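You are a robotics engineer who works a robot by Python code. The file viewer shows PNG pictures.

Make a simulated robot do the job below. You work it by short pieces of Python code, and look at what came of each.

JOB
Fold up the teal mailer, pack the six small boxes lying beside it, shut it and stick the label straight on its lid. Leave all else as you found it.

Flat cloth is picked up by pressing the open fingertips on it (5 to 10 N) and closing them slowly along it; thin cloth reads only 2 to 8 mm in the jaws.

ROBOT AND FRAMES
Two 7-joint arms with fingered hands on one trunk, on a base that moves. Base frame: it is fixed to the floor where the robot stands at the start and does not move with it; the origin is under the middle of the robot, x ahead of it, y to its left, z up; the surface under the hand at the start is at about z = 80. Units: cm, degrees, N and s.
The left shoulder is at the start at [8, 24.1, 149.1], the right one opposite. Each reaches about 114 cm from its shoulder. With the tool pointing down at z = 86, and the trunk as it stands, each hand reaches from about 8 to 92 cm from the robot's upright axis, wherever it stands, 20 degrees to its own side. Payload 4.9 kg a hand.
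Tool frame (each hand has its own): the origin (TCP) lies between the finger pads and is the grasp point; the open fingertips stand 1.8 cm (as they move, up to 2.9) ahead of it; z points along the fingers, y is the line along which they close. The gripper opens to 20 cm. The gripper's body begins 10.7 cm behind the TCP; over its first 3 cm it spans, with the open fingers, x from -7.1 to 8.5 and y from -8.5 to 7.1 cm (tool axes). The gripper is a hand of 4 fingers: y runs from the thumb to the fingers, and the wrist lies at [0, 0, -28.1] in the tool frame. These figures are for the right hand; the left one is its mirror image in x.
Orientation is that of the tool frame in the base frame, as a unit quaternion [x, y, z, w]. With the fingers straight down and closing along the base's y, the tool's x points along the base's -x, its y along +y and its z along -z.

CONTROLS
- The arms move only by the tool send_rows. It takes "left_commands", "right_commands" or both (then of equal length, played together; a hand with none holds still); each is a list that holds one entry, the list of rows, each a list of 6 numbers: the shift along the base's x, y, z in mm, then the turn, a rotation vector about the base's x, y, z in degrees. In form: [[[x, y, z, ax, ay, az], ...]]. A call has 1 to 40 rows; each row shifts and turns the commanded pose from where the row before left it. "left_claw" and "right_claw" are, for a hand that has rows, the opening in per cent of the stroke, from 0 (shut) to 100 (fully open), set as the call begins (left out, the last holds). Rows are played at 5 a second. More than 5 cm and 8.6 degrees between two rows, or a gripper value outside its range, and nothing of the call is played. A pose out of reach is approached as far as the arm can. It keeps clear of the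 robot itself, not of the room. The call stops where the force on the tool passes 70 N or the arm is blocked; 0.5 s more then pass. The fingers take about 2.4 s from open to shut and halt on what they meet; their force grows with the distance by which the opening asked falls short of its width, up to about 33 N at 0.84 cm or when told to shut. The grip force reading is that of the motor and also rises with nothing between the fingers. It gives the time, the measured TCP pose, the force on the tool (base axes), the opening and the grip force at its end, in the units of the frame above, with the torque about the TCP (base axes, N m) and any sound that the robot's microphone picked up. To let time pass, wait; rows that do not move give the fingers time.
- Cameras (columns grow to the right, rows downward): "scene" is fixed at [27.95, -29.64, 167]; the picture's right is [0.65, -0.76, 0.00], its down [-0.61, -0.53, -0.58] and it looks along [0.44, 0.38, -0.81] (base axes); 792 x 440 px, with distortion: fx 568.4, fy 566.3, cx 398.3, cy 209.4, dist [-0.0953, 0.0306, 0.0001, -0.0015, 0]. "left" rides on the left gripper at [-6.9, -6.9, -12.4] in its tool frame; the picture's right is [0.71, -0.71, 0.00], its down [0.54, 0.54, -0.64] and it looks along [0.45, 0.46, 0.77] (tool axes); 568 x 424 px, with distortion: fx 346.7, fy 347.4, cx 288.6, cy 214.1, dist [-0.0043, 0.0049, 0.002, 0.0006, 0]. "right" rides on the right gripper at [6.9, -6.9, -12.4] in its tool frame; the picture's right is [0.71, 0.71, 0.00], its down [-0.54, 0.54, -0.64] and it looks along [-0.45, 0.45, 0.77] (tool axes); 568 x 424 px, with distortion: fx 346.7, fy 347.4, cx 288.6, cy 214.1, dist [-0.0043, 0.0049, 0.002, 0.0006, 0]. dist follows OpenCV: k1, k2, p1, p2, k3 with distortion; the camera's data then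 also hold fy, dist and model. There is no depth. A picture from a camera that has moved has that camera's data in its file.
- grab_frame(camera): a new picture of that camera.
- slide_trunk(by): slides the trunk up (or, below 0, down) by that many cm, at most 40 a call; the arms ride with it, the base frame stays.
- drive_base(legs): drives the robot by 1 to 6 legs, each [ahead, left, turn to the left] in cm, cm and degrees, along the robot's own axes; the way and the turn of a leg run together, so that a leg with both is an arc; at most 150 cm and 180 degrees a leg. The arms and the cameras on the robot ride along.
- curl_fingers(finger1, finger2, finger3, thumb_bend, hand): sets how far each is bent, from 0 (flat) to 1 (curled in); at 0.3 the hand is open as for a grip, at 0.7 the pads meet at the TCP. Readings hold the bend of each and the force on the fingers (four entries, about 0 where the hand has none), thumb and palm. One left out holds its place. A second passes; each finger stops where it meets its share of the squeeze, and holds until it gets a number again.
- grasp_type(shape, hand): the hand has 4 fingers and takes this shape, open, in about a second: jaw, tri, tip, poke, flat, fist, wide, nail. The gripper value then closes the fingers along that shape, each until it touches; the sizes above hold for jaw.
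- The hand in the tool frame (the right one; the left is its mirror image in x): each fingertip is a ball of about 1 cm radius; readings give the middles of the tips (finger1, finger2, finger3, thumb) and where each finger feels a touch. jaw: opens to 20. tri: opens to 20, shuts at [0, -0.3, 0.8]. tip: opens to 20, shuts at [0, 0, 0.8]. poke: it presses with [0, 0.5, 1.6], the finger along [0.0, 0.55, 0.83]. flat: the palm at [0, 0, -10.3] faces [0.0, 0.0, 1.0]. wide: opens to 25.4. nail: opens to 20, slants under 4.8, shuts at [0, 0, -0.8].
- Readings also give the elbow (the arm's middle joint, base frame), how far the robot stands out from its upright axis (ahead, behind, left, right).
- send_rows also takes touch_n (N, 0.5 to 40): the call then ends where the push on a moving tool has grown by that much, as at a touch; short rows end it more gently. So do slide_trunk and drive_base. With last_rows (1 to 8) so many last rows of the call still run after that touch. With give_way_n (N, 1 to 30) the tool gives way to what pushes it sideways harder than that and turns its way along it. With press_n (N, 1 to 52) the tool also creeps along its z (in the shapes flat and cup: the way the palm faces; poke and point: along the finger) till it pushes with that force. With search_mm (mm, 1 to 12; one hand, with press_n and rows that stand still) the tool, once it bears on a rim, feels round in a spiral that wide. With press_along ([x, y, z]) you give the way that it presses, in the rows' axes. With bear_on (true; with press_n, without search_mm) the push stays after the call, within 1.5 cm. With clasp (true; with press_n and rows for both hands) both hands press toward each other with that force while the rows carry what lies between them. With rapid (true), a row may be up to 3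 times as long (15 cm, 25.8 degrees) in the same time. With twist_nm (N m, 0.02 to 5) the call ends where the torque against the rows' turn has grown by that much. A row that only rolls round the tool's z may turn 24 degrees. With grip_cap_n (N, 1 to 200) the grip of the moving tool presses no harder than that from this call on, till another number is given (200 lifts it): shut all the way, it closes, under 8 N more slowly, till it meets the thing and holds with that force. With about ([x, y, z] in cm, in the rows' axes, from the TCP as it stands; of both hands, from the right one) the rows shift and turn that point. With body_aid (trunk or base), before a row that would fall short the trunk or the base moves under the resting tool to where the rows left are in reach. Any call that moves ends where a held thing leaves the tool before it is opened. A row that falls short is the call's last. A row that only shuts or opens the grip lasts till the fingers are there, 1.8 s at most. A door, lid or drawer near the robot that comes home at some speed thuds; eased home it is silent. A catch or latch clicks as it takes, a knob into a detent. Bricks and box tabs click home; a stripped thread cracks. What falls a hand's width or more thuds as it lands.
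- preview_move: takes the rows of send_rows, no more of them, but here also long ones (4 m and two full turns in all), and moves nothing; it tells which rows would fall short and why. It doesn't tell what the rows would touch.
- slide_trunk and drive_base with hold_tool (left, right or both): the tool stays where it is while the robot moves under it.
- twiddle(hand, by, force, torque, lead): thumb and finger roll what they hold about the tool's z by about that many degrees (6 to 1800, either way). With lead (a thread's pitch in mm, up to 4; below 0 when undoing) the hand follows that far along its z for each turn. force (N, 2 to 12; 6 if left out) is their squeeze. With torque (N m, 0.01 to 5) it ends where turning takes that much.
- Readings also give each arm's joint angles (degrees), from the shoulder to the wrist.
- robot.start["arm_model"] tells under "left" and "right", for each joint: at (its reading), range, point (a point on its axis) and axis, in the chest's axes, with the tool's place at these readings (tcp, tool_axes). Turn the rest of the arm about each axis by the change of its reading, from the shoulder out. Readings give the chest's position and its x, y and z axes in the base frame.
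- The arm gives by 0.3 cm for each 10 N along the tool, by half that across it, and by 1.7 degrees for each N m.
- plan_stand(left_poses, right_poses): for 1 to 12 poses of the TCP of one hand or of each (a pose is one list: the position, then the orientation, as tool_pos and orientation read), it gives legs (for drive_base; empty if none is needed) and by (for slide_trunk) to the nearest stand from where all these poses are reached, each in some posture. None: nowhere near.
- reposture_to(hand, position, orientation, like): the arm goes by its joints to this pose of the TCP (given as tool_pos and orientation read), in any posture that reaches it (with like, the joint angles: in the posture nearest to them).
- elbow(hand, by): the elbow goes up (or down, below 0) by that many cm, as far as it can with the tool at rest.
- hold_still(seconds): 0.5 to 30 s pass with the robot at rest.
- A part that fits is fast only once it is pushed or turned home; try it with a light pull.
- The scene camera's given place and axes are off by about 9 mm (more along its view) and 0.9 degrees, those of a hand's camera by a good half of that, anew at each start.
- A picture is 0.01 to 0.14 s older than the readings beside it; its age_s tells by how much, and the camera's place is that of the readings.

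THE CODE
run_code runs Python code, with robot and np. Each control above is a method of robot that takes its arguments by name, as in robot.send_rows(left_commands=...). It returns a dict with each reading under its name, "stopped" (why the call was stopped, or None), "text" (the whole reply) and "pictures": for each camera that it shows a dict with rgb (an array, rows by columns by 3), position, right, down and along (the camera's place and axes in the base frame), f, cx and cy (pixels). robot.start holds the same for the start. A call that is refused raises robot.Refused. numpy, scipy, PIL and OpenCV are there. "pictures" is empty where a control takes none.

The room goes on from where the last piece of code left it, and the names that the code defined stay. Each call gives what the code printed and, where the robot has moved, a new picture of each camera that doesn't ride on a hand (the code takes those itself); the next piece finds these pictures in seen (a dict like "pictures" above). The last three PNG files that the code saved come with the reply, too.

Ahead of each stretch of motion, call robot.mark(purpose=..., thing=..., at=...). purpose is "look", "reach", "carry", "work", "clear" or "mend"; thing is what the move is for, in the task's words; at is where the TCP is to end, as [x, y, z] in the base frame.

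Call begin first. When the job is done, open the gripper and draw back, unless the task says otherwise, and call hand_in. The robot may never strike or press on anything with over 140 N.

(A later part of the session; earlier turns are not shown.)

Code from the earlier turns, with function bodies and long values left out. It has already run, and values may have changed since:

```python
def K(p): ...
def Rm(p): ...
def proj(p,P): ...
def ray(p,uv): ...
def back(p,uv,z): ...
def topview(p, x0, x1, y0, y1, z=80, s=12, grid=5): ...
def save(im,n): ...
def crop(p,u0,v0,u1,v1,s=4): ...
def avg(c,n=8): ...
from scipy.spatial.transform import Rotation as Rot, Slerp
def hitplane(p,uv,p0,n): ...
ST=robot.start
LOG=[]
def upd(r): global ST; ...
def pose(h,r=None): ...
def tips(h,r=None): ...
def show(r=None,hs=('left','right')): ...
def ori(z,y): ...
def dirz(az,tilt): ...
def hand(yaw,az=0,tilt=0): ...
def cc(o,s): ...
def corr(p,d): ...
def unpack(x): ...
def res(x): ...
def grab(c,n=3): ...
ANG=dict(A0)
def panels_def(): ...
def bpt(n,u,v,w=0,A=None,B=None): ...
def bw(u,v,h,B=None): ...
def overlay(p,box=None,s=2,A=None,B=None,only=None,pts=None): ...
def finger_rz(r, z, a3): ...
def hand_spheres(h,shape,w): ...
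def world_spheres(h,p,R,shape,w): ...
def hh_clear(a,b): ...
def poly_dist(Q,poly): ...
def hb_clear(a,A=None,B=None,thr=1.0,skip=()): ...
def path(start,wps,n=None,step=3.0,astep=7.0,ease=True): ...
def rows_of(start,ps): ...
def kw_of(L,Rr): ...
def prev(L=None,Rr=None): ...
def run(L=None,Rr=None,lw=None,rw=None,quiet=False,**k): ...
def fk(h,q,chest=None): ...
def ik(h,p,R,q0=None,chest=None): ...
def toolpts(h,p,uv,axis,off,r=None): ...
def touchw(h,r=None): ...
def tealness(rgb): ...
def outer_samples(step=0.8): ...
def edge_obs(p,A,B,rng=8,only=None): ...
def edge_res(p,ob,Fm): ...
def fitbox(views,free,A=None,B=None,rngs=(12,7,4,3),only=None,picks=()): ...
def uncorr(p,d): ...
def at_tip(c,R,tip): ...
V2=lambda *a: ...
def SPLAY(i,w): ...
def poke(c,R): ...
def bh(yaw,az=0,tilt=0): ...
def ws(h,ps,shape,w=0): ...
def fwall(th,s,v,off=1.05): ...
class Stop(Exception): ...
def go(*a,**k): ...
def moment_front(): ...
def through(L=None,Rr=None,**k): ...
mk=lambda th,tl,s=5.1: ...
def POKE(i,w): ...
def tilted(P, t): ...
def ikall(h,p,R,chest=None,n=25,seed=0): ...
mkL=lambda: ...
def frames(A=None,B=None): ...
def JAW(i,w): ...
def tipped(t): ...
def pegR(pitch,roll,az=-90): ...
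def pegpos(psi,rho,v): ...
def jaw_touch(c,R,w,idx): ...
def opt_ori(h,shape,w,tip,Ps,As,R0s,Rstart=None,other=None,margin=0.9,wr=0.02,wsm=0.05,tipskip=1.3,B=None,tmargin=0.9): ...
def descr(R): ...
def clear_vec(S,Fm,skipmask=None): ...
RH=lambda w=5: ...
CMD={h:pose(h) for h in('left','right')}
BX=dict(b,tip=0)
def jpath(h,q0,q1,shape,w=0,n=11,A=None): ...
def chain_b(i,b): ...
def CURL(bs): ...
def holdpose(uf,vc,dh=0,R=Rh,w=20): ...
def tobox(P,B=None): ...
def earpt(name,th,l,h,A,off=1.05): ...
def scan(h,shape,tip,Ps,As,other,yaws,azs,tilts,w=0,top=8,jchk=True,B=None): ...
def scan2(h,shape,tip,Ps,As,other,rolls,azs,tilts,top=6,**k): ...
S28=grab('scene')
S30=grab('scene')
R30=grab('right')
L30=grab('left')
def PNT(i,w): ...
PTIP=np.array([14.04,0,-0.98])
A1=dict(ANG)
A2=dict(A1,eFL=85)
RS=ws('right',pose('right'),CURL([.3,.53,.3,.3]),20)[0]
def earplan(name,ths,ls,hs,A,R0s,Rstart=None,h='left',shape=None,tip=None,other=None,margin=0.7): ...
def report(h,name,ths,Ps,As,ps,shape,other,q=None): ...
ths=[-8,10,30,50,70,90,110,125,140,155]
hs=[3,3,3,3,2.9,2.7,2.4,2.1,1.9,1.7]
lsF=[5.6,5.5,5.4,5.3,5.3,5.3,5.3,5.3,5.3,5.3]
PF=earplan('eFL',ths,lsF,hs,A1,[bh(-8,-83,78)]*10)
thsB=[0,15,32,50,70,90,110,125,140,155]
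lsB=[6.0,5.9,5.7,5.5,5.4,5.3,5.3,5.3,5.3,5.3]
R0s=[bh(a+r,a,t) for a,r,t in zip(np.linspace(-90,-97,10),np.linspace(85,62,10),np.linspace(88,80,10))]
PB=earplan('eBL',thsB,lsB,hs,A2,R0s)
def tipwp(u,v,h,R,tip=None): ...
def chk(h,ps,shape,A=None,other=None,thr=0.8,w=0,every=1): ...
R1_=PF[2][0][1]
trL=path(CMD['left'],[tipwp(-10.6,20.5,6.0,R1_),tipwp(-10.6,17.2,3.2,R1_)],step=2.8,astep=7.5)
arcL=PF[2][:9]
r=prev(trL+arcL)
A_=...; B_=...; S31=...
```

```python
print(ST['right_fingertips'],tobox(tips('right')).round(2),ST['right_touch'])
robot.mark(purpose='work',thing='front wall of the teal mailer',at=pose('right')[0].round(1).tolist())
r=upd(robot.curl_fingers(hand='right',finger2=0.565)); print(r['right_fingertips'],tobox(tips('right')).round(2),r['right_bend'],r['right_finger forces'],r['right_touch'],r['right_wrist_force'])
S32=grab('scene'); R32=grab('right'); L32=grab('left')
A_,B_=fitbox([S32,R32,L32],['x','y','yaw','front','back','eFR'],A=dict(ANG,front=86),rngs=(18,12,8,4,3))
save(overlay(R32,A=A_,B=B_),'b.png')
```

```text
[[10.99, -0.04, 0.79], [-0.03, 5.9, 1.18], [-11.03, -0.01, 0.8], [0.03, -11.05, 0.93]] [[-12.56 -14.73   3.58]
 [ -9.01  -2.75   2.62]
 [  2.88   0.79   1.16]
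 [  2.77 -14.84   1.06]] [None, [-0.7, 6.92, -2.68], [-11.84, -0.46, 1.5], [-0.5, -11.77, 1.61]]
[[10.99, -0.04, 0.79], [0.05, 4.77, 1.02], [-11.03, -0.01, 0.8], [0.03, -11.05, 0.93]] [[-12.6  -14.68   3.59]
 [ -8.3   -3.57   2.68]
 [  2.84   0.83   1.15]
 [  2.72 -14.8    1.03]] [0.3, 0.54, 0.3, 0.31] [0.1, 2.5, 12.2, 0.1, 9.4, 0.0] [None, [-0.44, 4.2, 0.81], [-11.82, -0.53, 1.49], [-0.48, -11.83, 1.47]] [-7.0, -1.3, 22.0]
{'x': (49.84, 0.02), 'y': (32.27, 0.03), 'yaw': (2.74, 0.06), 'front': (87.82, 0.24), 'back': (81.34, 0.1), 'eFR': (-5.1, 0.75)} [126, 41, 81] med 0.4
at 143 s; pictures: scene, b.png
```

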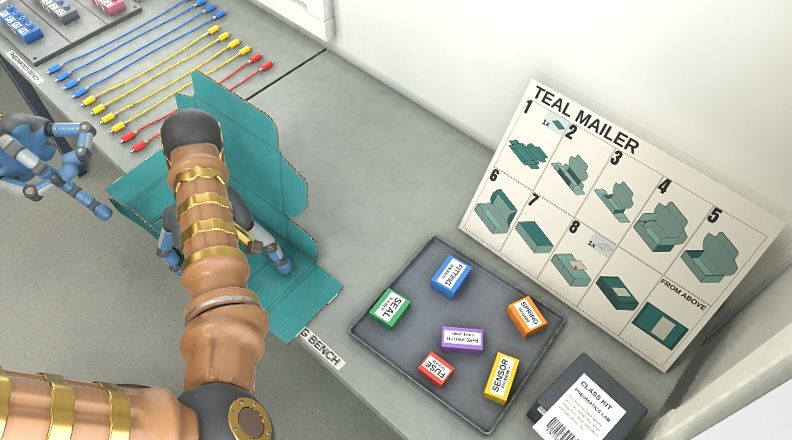

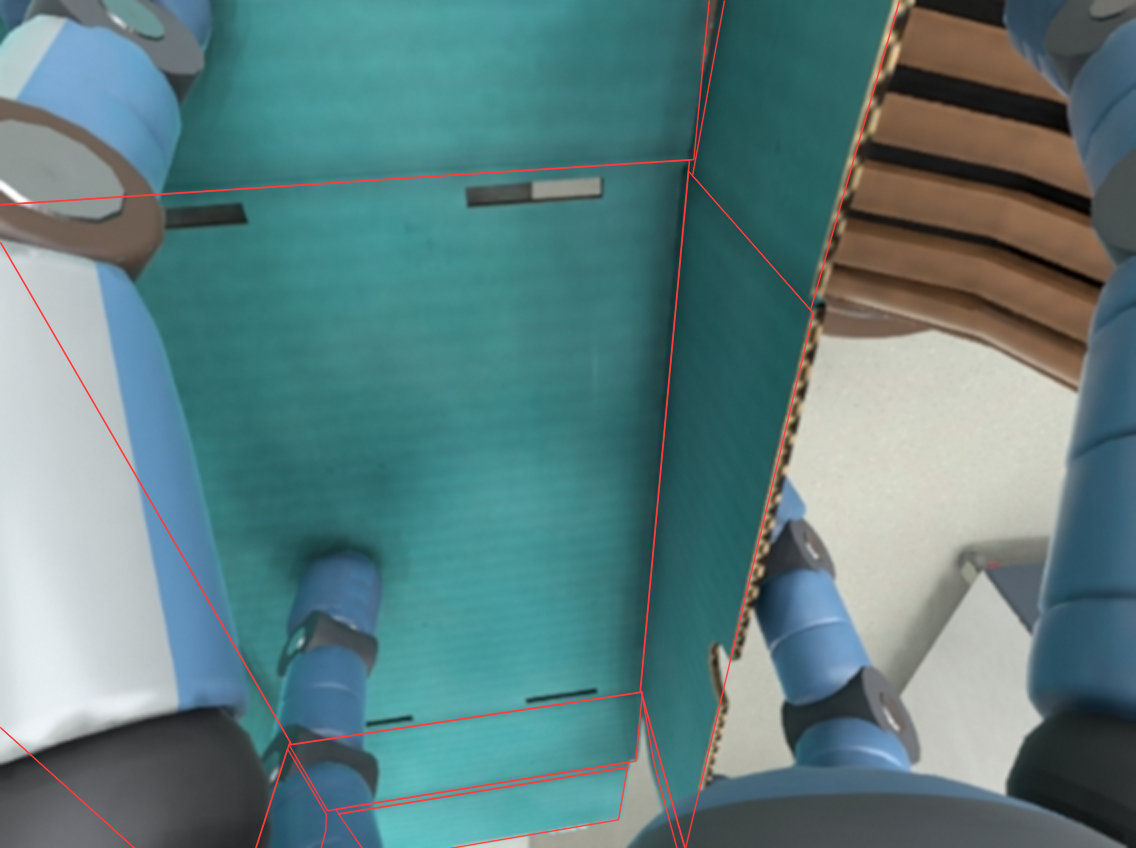

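```python
BX.update(x=49.81,y=32.28,yaw=2.8)
robot.mark(purpose='work',thing='front left ear of the teal mailer',at=PF[2][-1][0].round(1).tolist())
go(PF[2][:9],quiet=True); print(ST['clock'],ST['left_wrist_force'],ST['left_finger forces'],tobox(tips('left')[2]).round(2),touchw('left'))
r=run(path(CMD['left'],[PF[2][9]],n=3),touch_n=2.5,quiet=True); print(r['stopped'],ST['clock'],ST['left_wrist_force'],ST['left_finger forces'],tobox(tips('left')[2]).round(2),ST['right_finger forces'])
S33=grab('scene'); R33=grab('right'); L33=grab('left')
A_=dict(ANG,eFL=155)
save(overlay(S33,(50,50,450,380),3,A=A_),'a.png'); save(overlay(R33,A=A_),'b.png'); save(overlay(L33,A=A_),'c.png')
```

```text
145.1 [0.4, 0.4, -0.4] [0.0, 0.0, 0.6, 0.0, 0.0, 0.0] [-3.05  7.81  2.37] [None, None, [45.66, 39.39, 82.34], None]
None 146.5 [1.7, 0.6, -0.2] [0.1, 0.2, 0.6, 0.0, 0.0, 0.0] [-3.69  7.28  1.65] [0.1, 2.3, 11.7, 0.0, 9.9, 0.1]
at 148 s; pictures: scene, a.png, b.png, c.png
```

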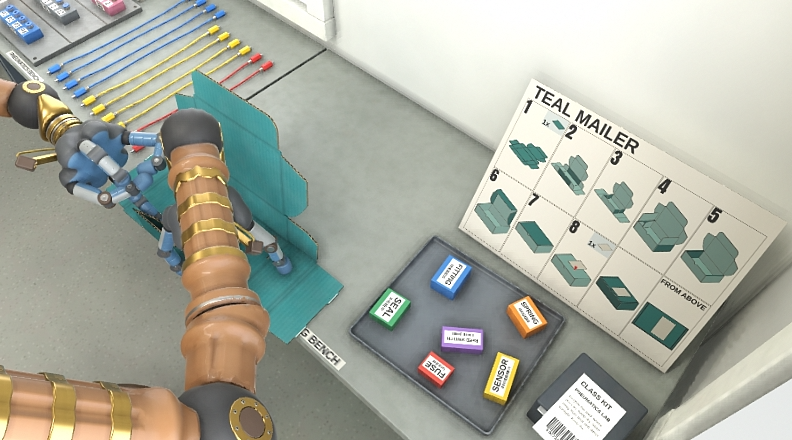

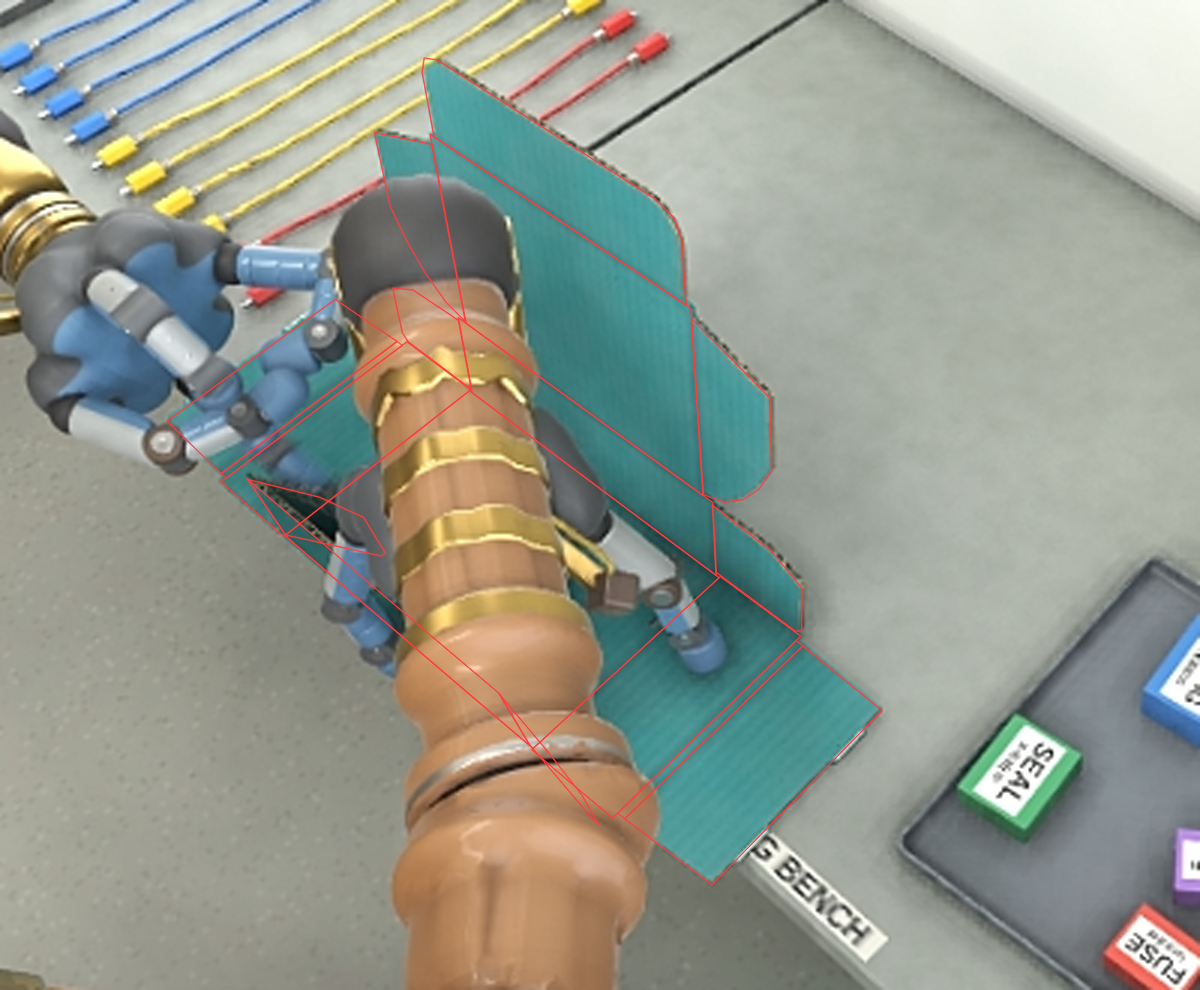

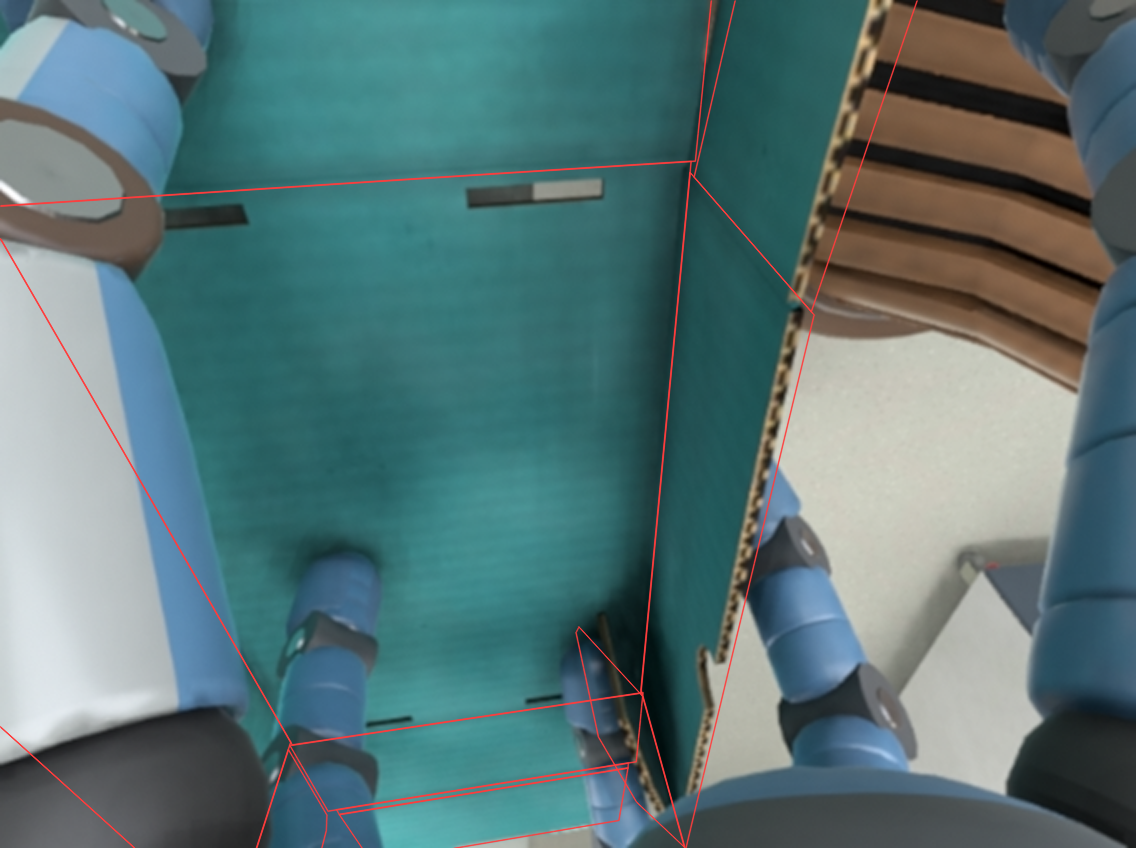

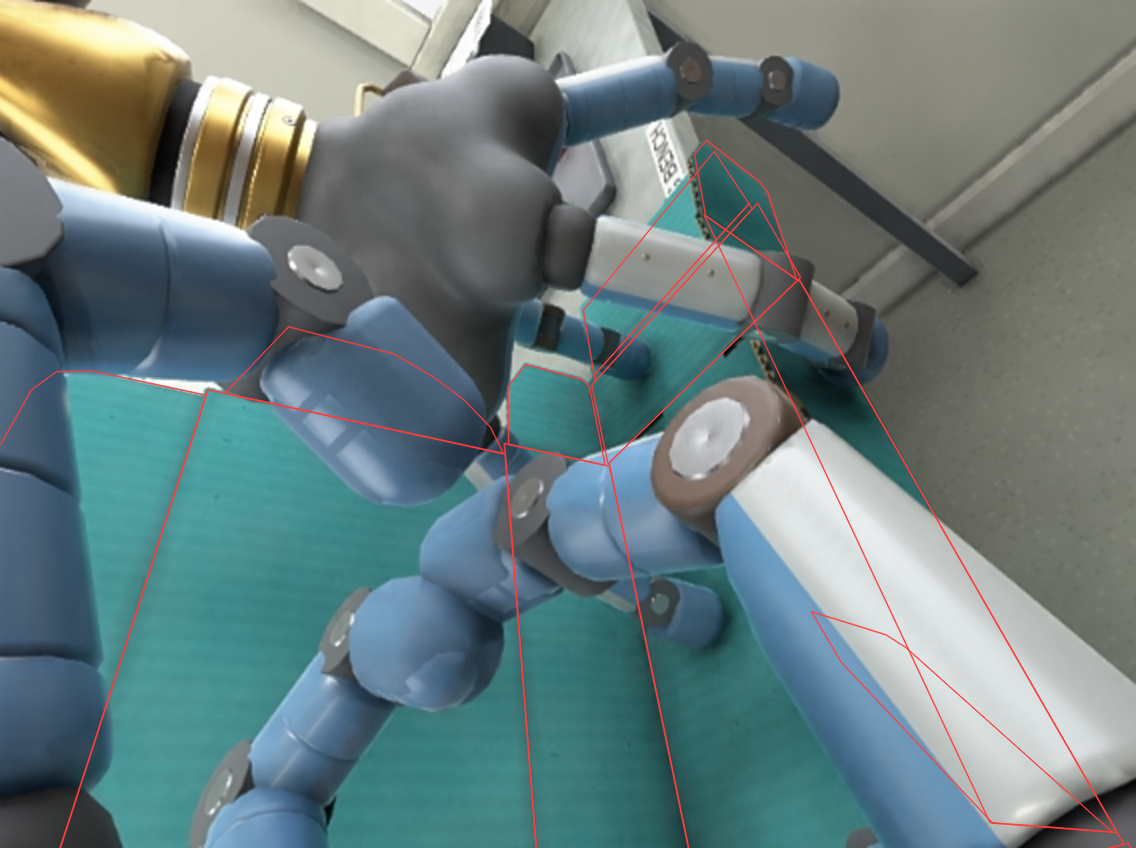

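```python
A_,B_=fitbox([R33,S33],['front','eFL'],A=dict(ANG,front=91,eFL=162),rngs=(10,6,4,3))
upd(robot.hold_still(seconds=3)); print(ST['left_finger forces'],tobox(tips('left')[2]).round(2))
A2=dict(ANG,front=90,eFL=85)
RB=PB[2][0][1]; RFe=PF[2][-1][1]
sl=Slerp([0,1],Rot.concatenate([RFe,RB]))
wp=[tipwp(-2.6,8.6,1.9,sl(.05)),tipwp(-1.6,11.5,2.3,sl(.15)),tipwp(0,15.2,2.9,sl(.35)),tipwp(4,19.2,3.3,sl(.65)),tipwp(7.8,20.2,3.3,sl(.9)),tipwp(9.8,19.3,3.1,RB),tipwp(9.9,17.6,3.0,RB)]
trB=path(CMD['left'],wp,step=2.0,astep=6)
chk('left',trB[5:],PNT,A2,RS,thr=0.6)
r=prev(trB+PB[2])
if 'every row is in reach' in r['text']:
    robot.mark(purpose='reach',thing='back left ear of the teal mailer',at=trB[-1][0].round(1).tolist())
    through(trB); 
    S34=grab('scene'); R34=grab('right'); L34=grab('left')
    A_,B_=fitbox([S34,R34,L34],['x','y','yaw','front','back','eFL','eBL'],A=A2,rngs=(18,12,8,4,3))
    save(overlay(S34,(50,50,450,380),3,A=A_,B=B_),'a.png'); save(overlay(R34,A=A_,B=B_),'b.png'); save(overlay(L34,A=A_,B=B_),'c.png')
```

```text
{'front': (91.51, 0.14), 'eFL': (186.68, 0.68)} [23, 125] med 0.32
[0.1, 0.0, 0.5, 0.0, 0.0, 0.1] [-3.6   7.29  1.83]
every row is in reach
left fingertips at the last pose, as now bent (base frame): [[47.7, 40.5, 98.3], [52.2, 41.3, 96.4], [54.7, 39.6, 82.1], [51.4, 39.9, 95.9]]
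t 154.8 stopped: None
left pos [55.77 48.25 96.56] z [ 0.   -1.   -0.08] y [ 0.98 -0.01  0.21] F [-0.7, 0.0, -0.4] w 2.93 fingers ff [0.0, 0.1, 0.0, 0.1, 0.1, 0.1]
   q [71.8, 44.5, -103.9, 73.6, 138.7, -73.0, -33.3] elb [18.7, 83.63, 116.46] tips [[55.07, 51.88, 100.25], [59.16, 52.73, 97.6], [58.7, 50.3, 82.96], [58.47, 51.35, 97.32]]
  + right_touch [None, [-0.48, 3.96, 0.78], [-11.97, -0.64, 1.48], [-0.55, -11.75, 1.5]]
  + left joints allow a turn about the tool's z of [150.0, -220.0]
{'x': (49.86, 0.03), 'y': (32.38, 0.03), 'yaw': (2.92, 0.07), 'front': (91.17, 0.31), 'back': (81.01, 0.09), 'eFL': (85.61, 3.15), 'eBL': (0.0, 100.0)} [138, 13, 70] med 0.48
at 155 s; pictures: scene, a.png, b.png, c.png
```

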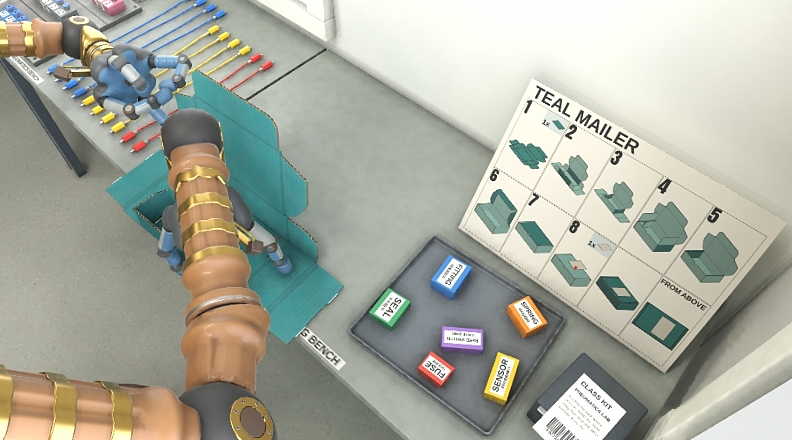

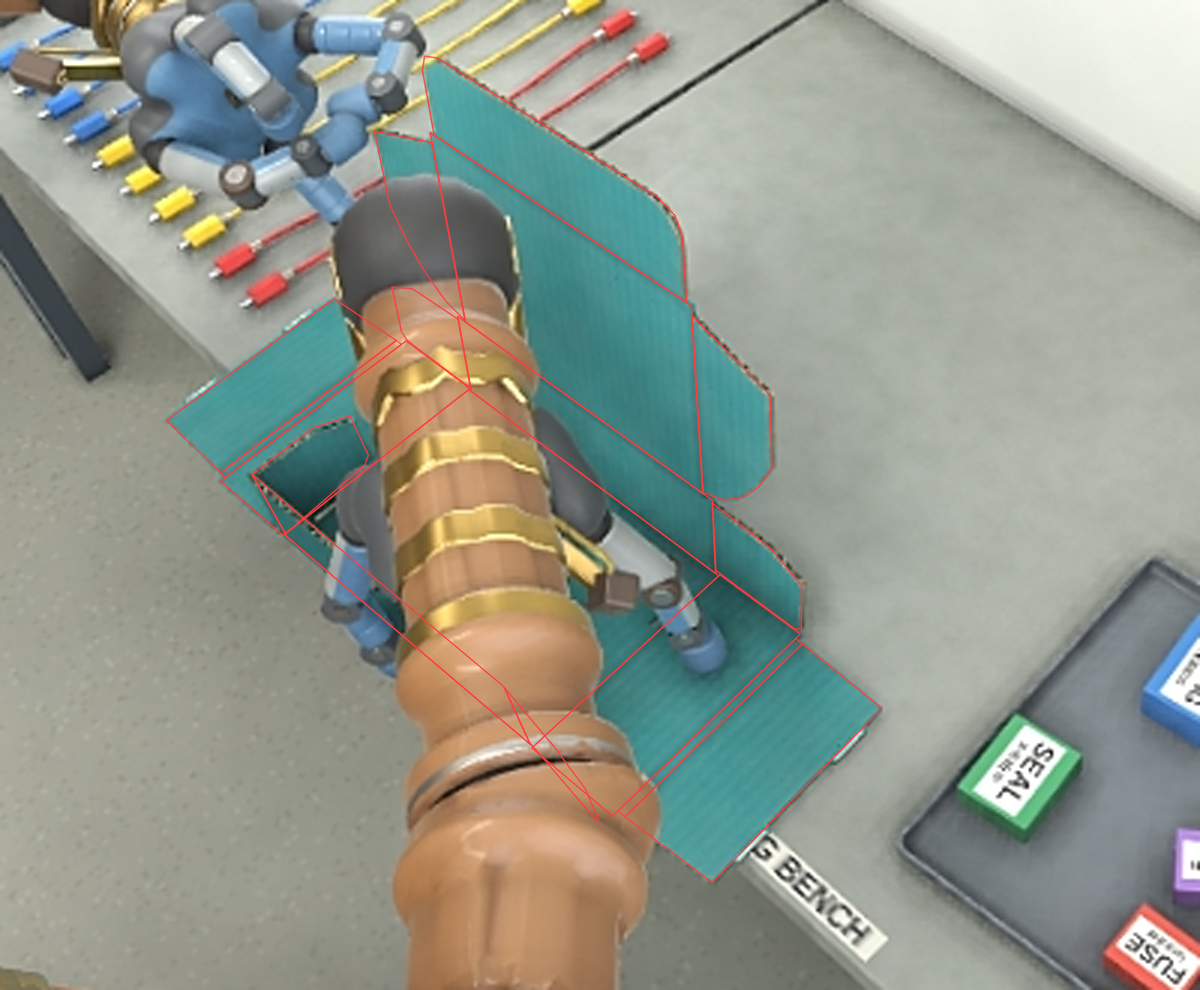

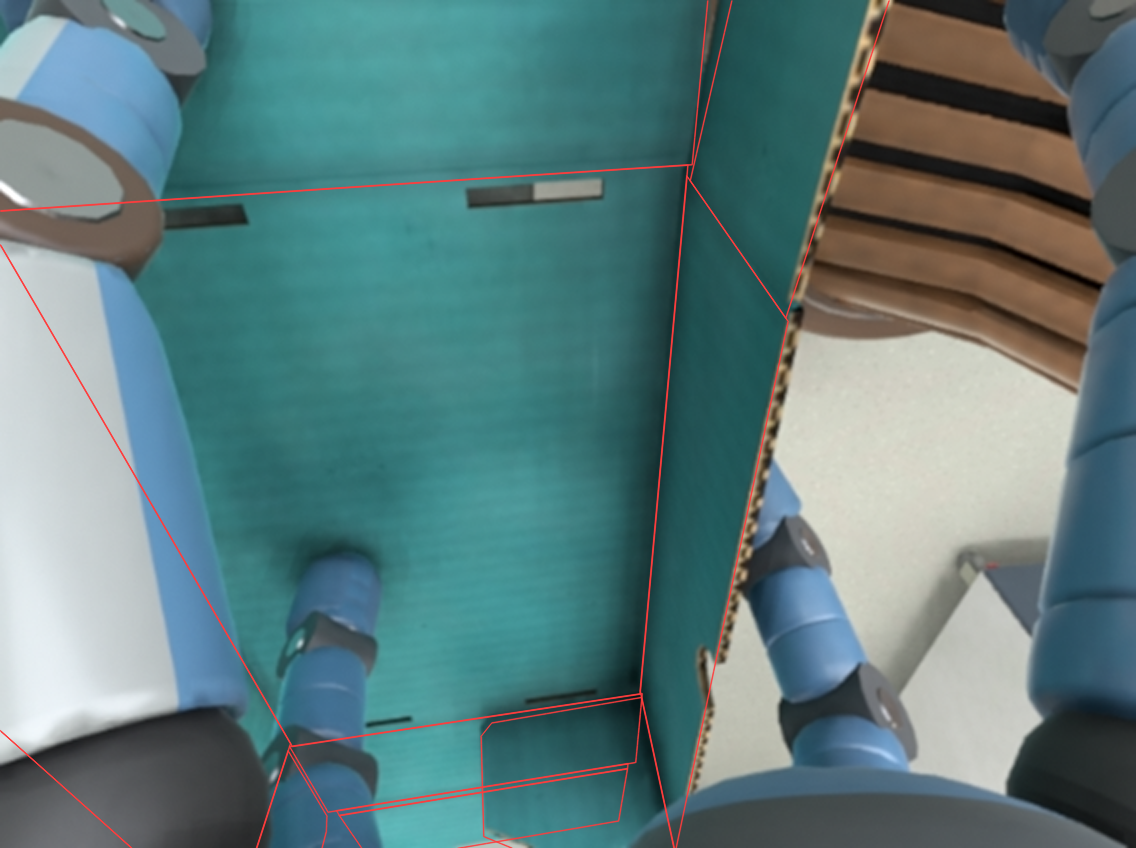

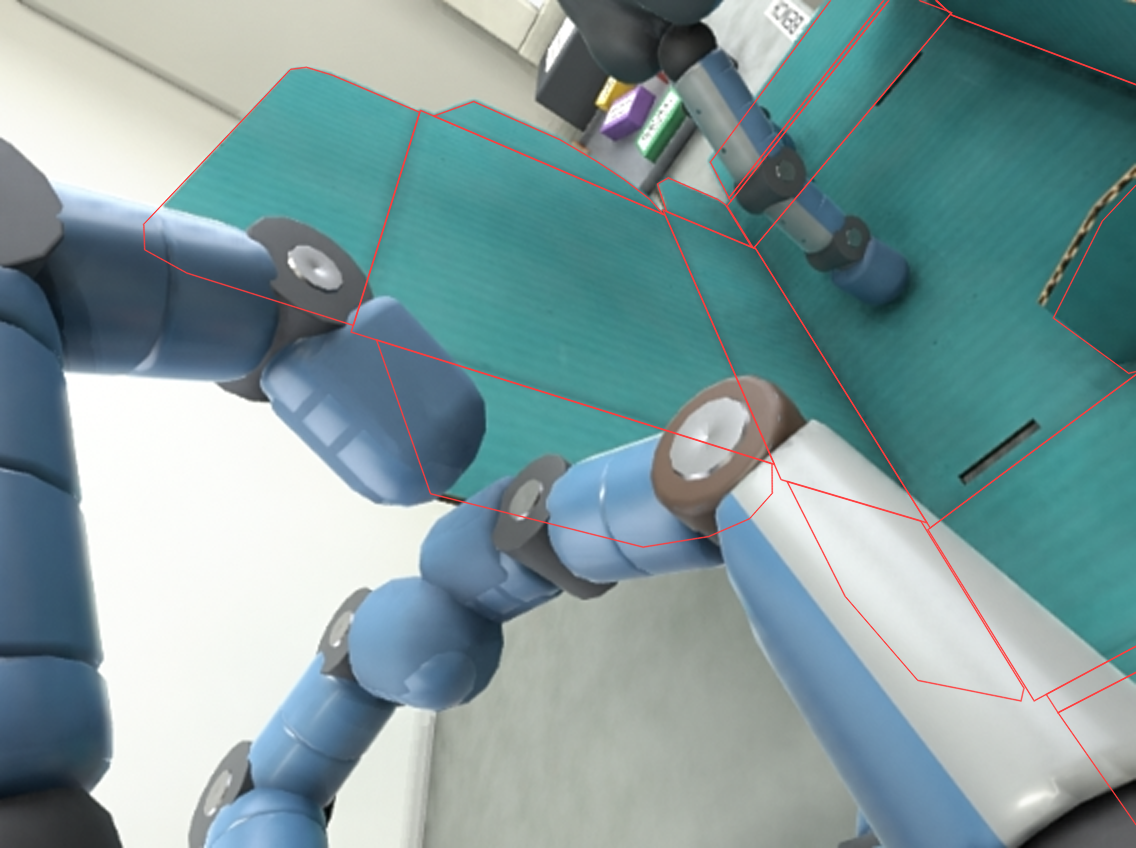

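```python
rr=[r for r in LOG if abs(r['clock']-146.5)<0.2][0]; r2=LOG[-2]
print([ (r['clock'],pose('left',r)[0],r['left_fingertips'][2],descr(pose('left',r)[1]),np.round(r['left_joint angles'])) for r in LOG[-4:]]); print(PF[2][-1][0],descr(PF[2][-1][1]))
P=[tips('left',r2)[2],PF[0][-1]]
a=overlay(R33,(240,270,380,424),6,A=dict(ANG,front=91.5,eFL=155),pts=np.array(P)); save(a,'a.png')
save(overlay(R34,(200,300,380,424),6,A=dict(ANG,front=91.5,eFL=89)),'b.png')
save(overlay(L34,(440,40,568,260),4,A=dict(ANG,front=91.5,eFL=89)),'c.png')
```

```text
[(145.1, array([43.68, 36.27, 95.24]), [13.58, 0.31, -0.8], 'yaw -6 az -84 tilt 79', array([  84.,   50., -131.,  103.,  136.,  -38.,  -31.])), (146.5, array([42.7 , 35.42, 94.94]), [14.09, 0.72, -1.07], 'yaw -6 az -85 tilt 79', array([  83.,   50., -132.,  103.,  136.,  -39.,  -31.])), (151.2, array([42.68, 35.43, 94.94]), [13.94, 0.87, -1.09], 'yaw -6 az -85 tilt 79', array([  83.,   50., -132.,  103.,  136.,  -39.,  -31.])), (154.8, array([55.77, 48.25, 96.56]), [14.03, -0.05, -1.0], 'yaw -12 az -90 tilt 86', array([  72.,   44., -104.,   74.,  139.,  -73.,  -33.]))]
[42.8  35.15 95.1 ] yaw -6 az -85 tilt 79
at 155 s; pictures: a.png, b.png, c.png
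```

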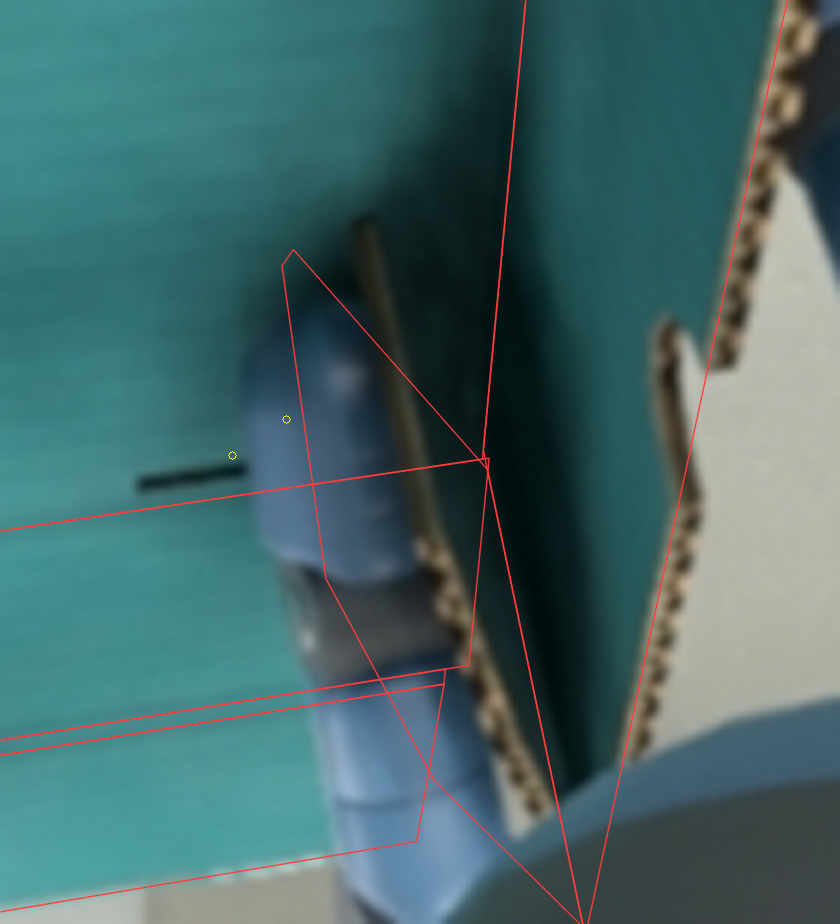

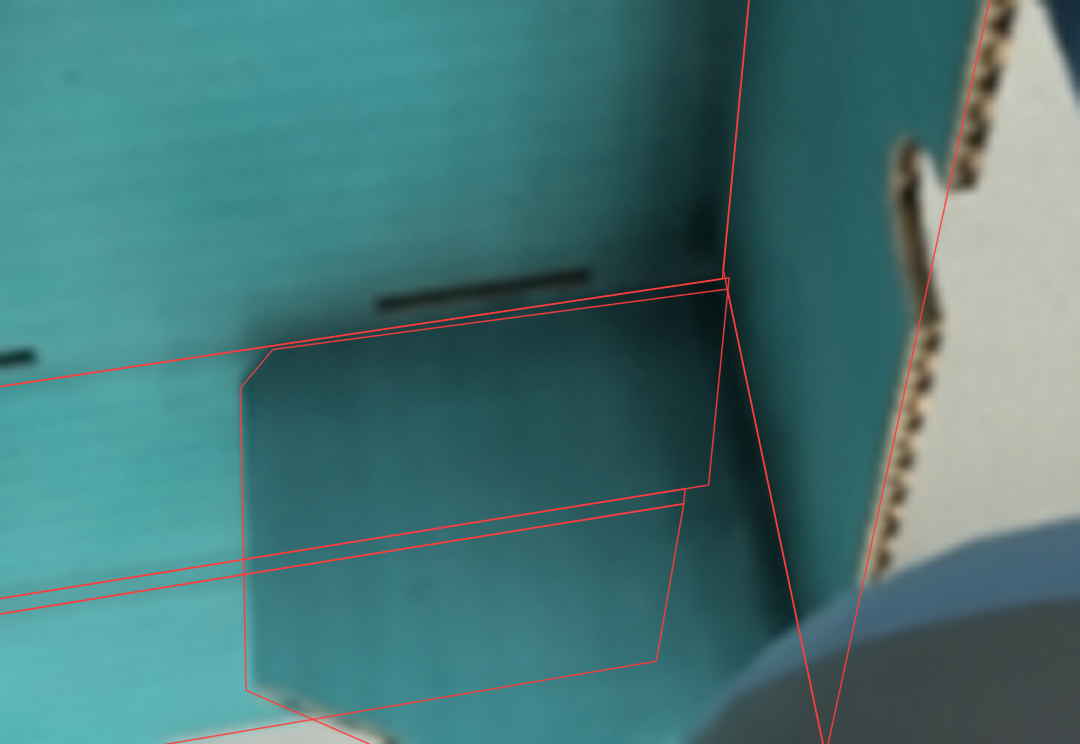

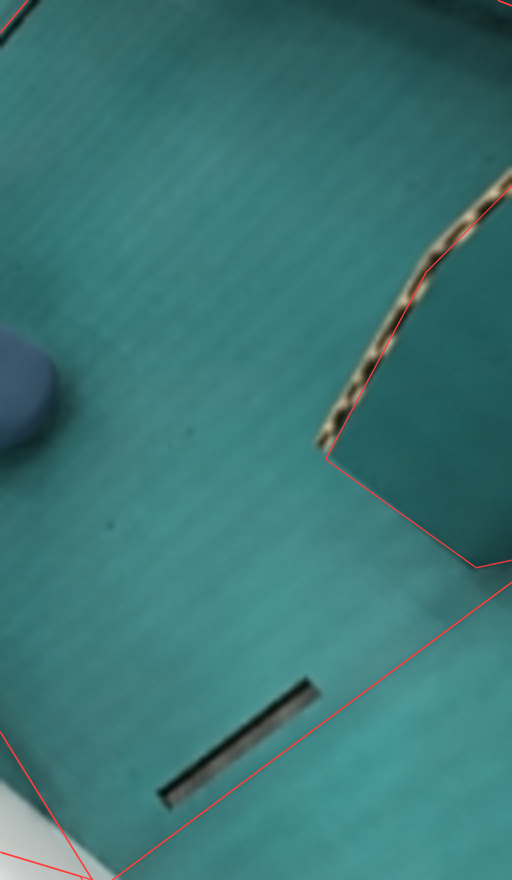

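```python
r31=[r for r in LOG if abs(r['clock']-141.9)<0.2][0]; r28=[r for r in LOG if abs(r['clock']-129.4)<0.2][0]
def tv(p,P,half=22,s=9):
    uv=proj(p,np.array(P))[0]; u,v=int(uv[0]),int(uv[1]); u=np.clip(u,half,p['rgb'].shape[1]-half); v=np.clip(v,half,p['rgb'].shape[0]-half)
    return overlay(p,(u-half,v-half,u+half,v+half),s,only=[],pts=np.array(P))
ims=[tv(S31,[tips('left',r31)[2]]),tv(S28,[tips('left',r28)[2]]),tv(S31,[tips('right',r31)[1]]),tv(L34,[tips('right')[2]])]
save(np.hstack(ims),'a.png')
print(r31['left_fingertips'],r2['left_touch'] if 'left_touch' in r2 else None, r2['left_bend'])
print([ (r['clock'],r.get('left_touch')) for r in LOG[-4:]])
```

```text
[[-3.47, 0.06, -3.9], [0.03, 3.44, -4.63], [14.04, -0.05, -0.98], [0.07, 2.76, -3.14]] [None, None, [13.84, 0.15, -0.61], None] [0.75, 0.78, 0.0, 0.91]
[(145.1, [None, None, [13.41, -0.45, -0.34], None]), (146.5, [None, None, [13.95, 0.05, -0.69], None]), (151.2, [None, None, [13.84, 0.15, -0.61], None]), (154.8, None)]
at 155 s; pictures: a.png
```

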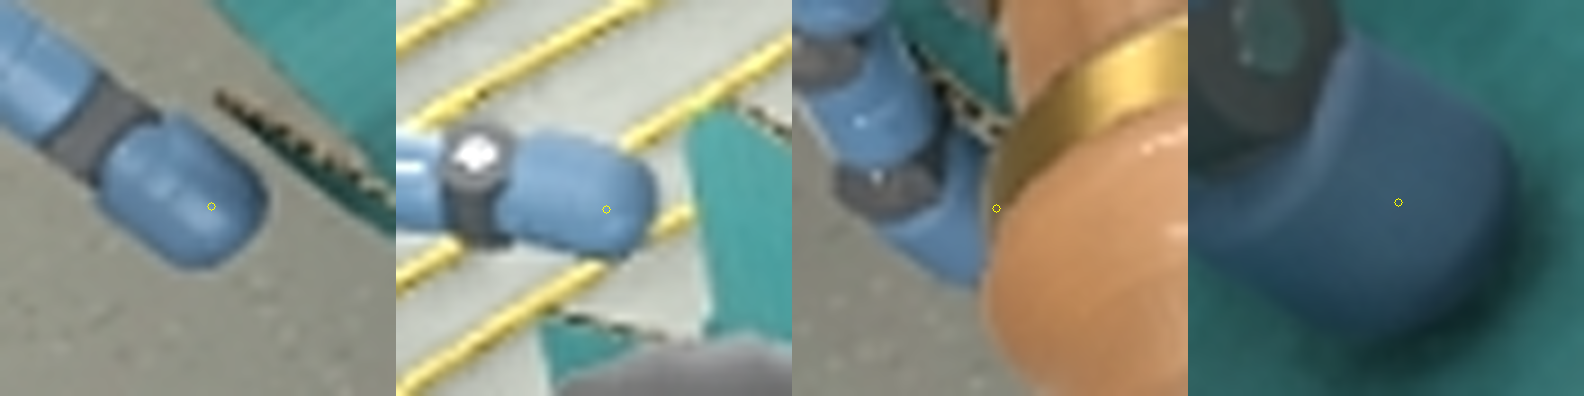

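```python
ANG.update(front=91,eFL=89,eFR=-5); BX.update(x=49.83,y=32.33,yaw=2.85)
robot.mark(purpose='work',thing='back left ear of the teal mailer',at=PB[2][-1][0].round(1).tolist())
go(PB[2][:9]+path(PB[2][8],[PB[2][9]],n=2),quiet=True); print(ST['clock'],ST['left_wrist_force'],ST['left_finger forces'],ST['left_fingertips'][2],tobox(tips('left')[2]).round(2),touchw('left'),pose('left')[0]-CMD['left'][0])
S35=grab('scene'); R35=grab('right'); L35=grab('left')
A_,B_=fitbox([S35,L35],['back','lid'],A=dict(ANG,eBL=155),rngs=(18,12,8,4,3))
P=np.array([tips('left')[2],PB[0][-1]])
save(overlay(S35,(50,50,450,380),3,A=A_),'a.png'); save(overlay(R35,A=A_,pts=P),'b.png'); save(overlay(L35,A=A_,pts=P),'c.png')
```

```text
158.2 [1.0, 0.3, 3.9] [0.0, 0.0, 3.5, 0.0, 0.1, 0.0] [14.21, -0.72, -1.11] [4.05 7.18 1.39] [None, None, [53.5, 39.52, 80.48], None] [0.23 0.1  0.05]
{'back': (60.78, 0.99), 'lid': (21.15, 1.53)} [77, 34] med 0.45
at 158 s; pictures: scene, a.png, b.png, c.png
```

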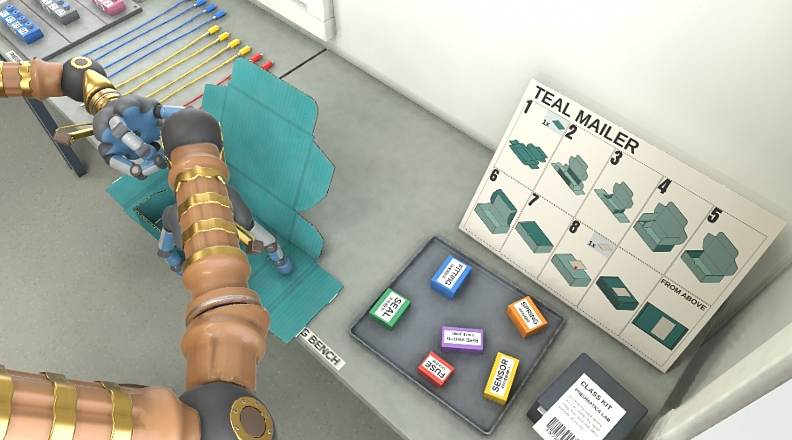

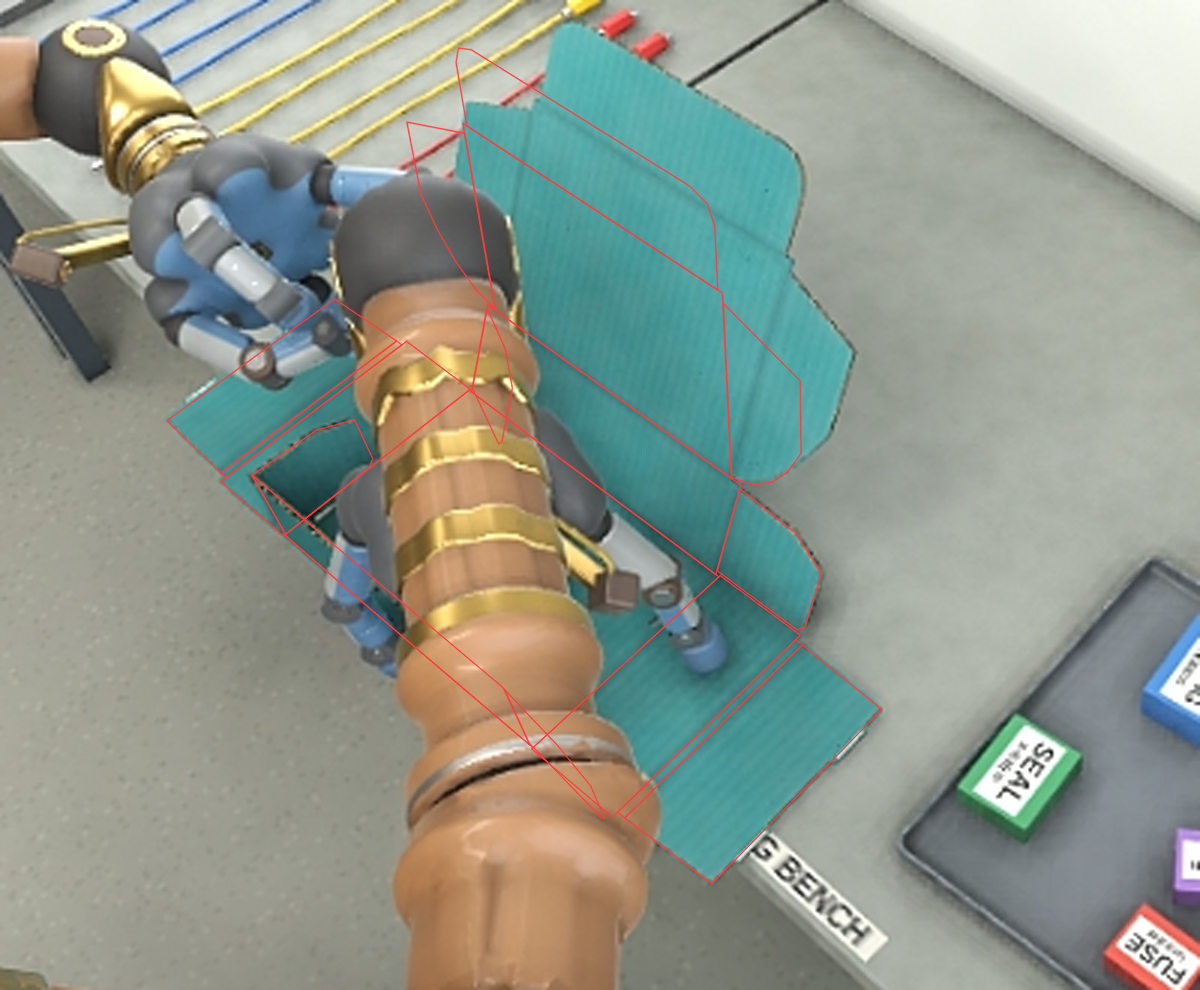

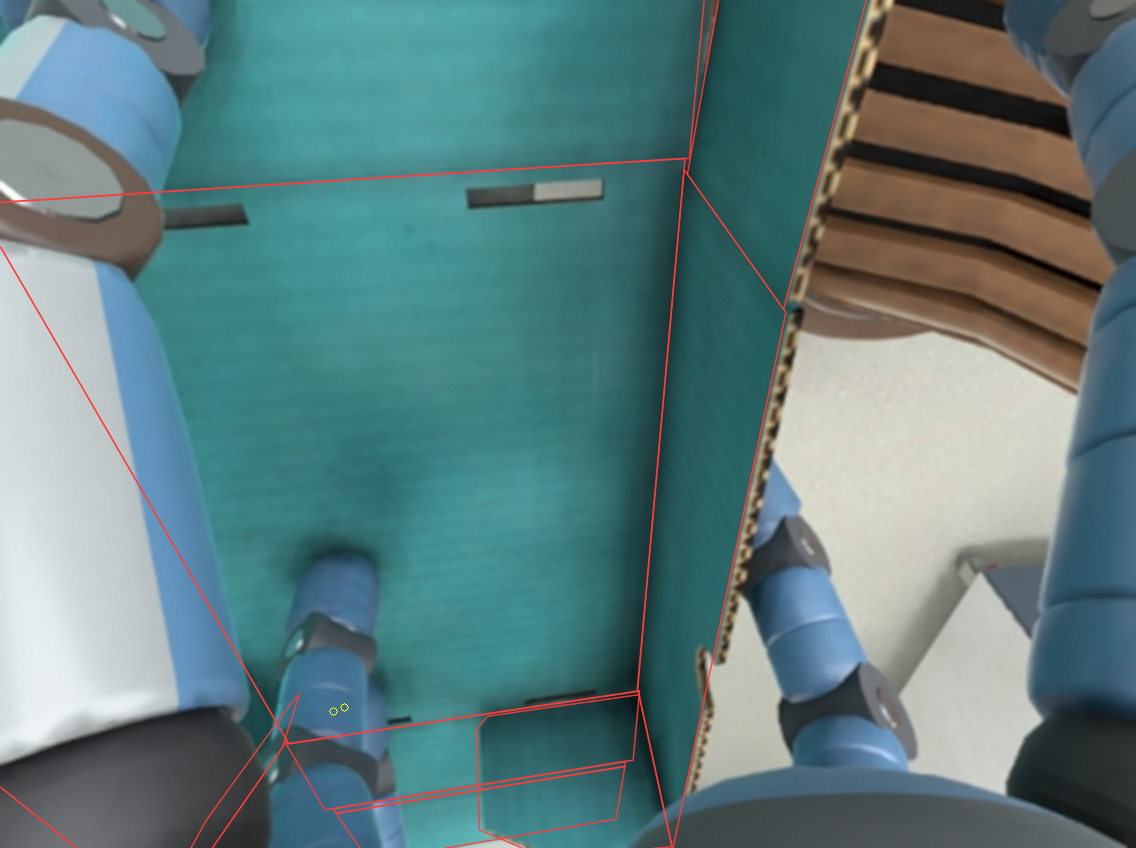

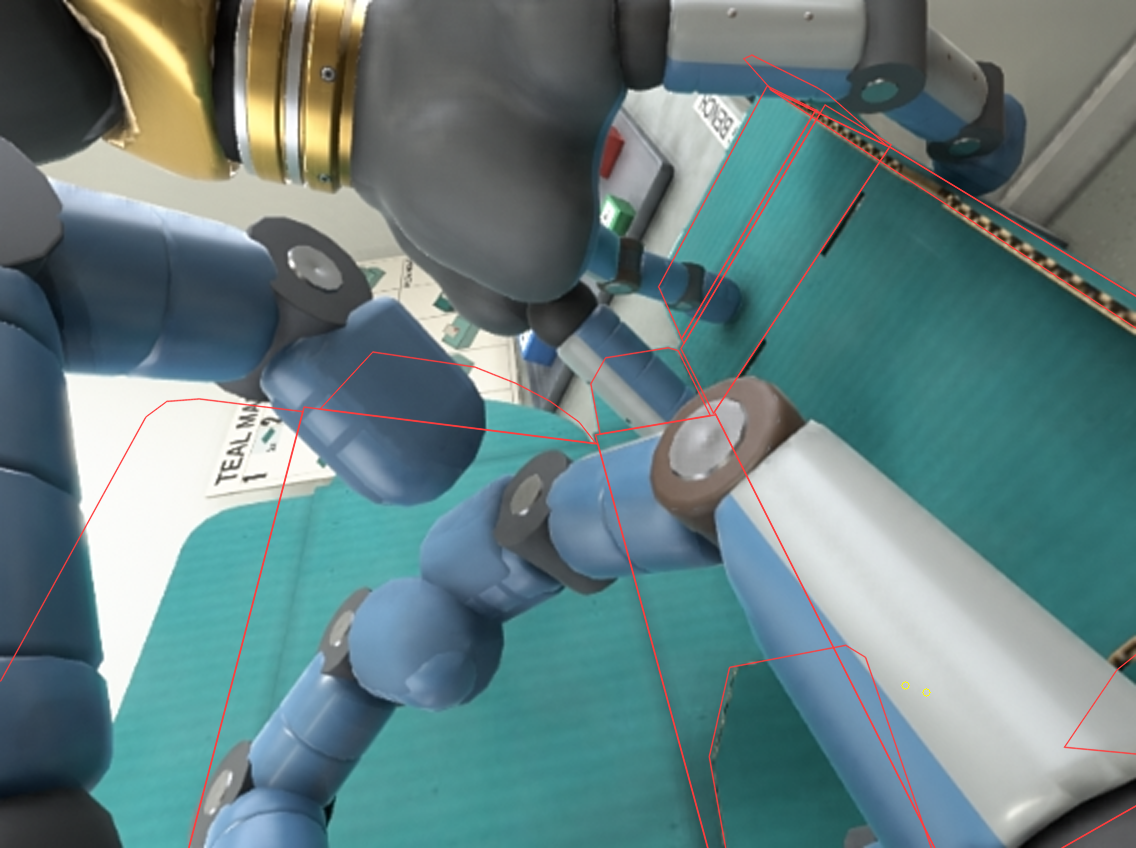

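```python
RBe=PB[2][-1][1]
A_,B_=fitbox([S35,L35],['back','lid','eBL'],A=dict(ANG,eBL=155,back=61),rngs=(14,8,4,3))
R2_=bh(-5,-90,86); sl=Slerp([0,1],Rot.concatenate([RBe,R2_]))
wp=[tipwp(3.2,8.3,2.2,sl(.05)),tipwp(2.6,11,3.2,sl(.15)),tipwp(3.4,15.0,4.8,sl(.4)),tipwp(7,18.5,7.5,sl(.8)),tipwp(10,19.5,9.5,R2_)]
tr_=path(CMD['left'],wp,step=1.9,astep=6)
chk('left',tr_[3:],PNT,dict(ANG,back=70,eBL=78),RS,thr=0.6); print('--'); chk('left',tr_[3:],PNT,dict(ANG,back=81,eBL=78),RS,thr=0.6)
robot.mark(purpose='reach',thing='back wall of the teal mailer',at=tr_[-1][0].round(1).tolist())
through(tr_); print(ST['right_finger forces'])
S36=grab('scene'); R36=grab('right'); L36=grab('left')
A_,B_=fitbox([S36],['back'],A=dict(ANG,eBL=80,back=68),rngs=(25,18,12,8,4,3))
save(overlay(S36,(50,20,450,380),3,A=A_),'a.png'); save(overlay(R36,A=A_),'b.png'); save(overlay(L36,A=A_),'c.png')
```

```text
{'back': (60.61, 0.53), 'lid': (0.92, 0.73), 'eBL': (155.0, 100.0)} [120, 55] med 0.4
0 [47.5 42.  96.8] {'eBL:f3.1': 0.02, 'eBL:f3.2': -0.76} 9.17
1 [48.  43.5 97.4] {'eBL:f3.2': -0.19} 10.62
--
0 [47.5 42.  96.8] {'eBL:f3.1': 0.16, 'eBL:f3.2': -0.71} 9.17
1 [48.  43.5 97.4] {'eBL:f3.2': -0.08} 10.62
t 161.8 stopped: None
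left pos [ 57.71  50.53 103.37] z [ 0.05 -1.   -0.08] y [1.   0.04 0.09] F [0.4, 0.3, -0.2] w 2.89 fingers ff [0.0, 0.0, 0.0, 0.0, 0.0, 0.0]
   q [74.7, 49.1, -102.9, 81.4, 141.0, -69.6, -19.8] elb [18.08, 87.08, 119.06] tips [[57.31, 54.14, 107.12], [60.97, 55.18, 103.97], [58.86, 52.64, 89.55], [60.32, 53.77, 103.78]]
  + right_touch [None, [-0.43, 4.01, 0.85], [-11.87, -0.66, 1.49], [-0.54, -11.85, 1.46]]
  + left joints allow a turn about the tool's z of [160.0, -200.0]
[0.0, 1.8, 11.4, 0.0, 9.9, 0.0]
{'back': (56.75, 0.17)} [131] med 0.34
at 162 s; pictures: scene, a.png, b.png, c.png
```

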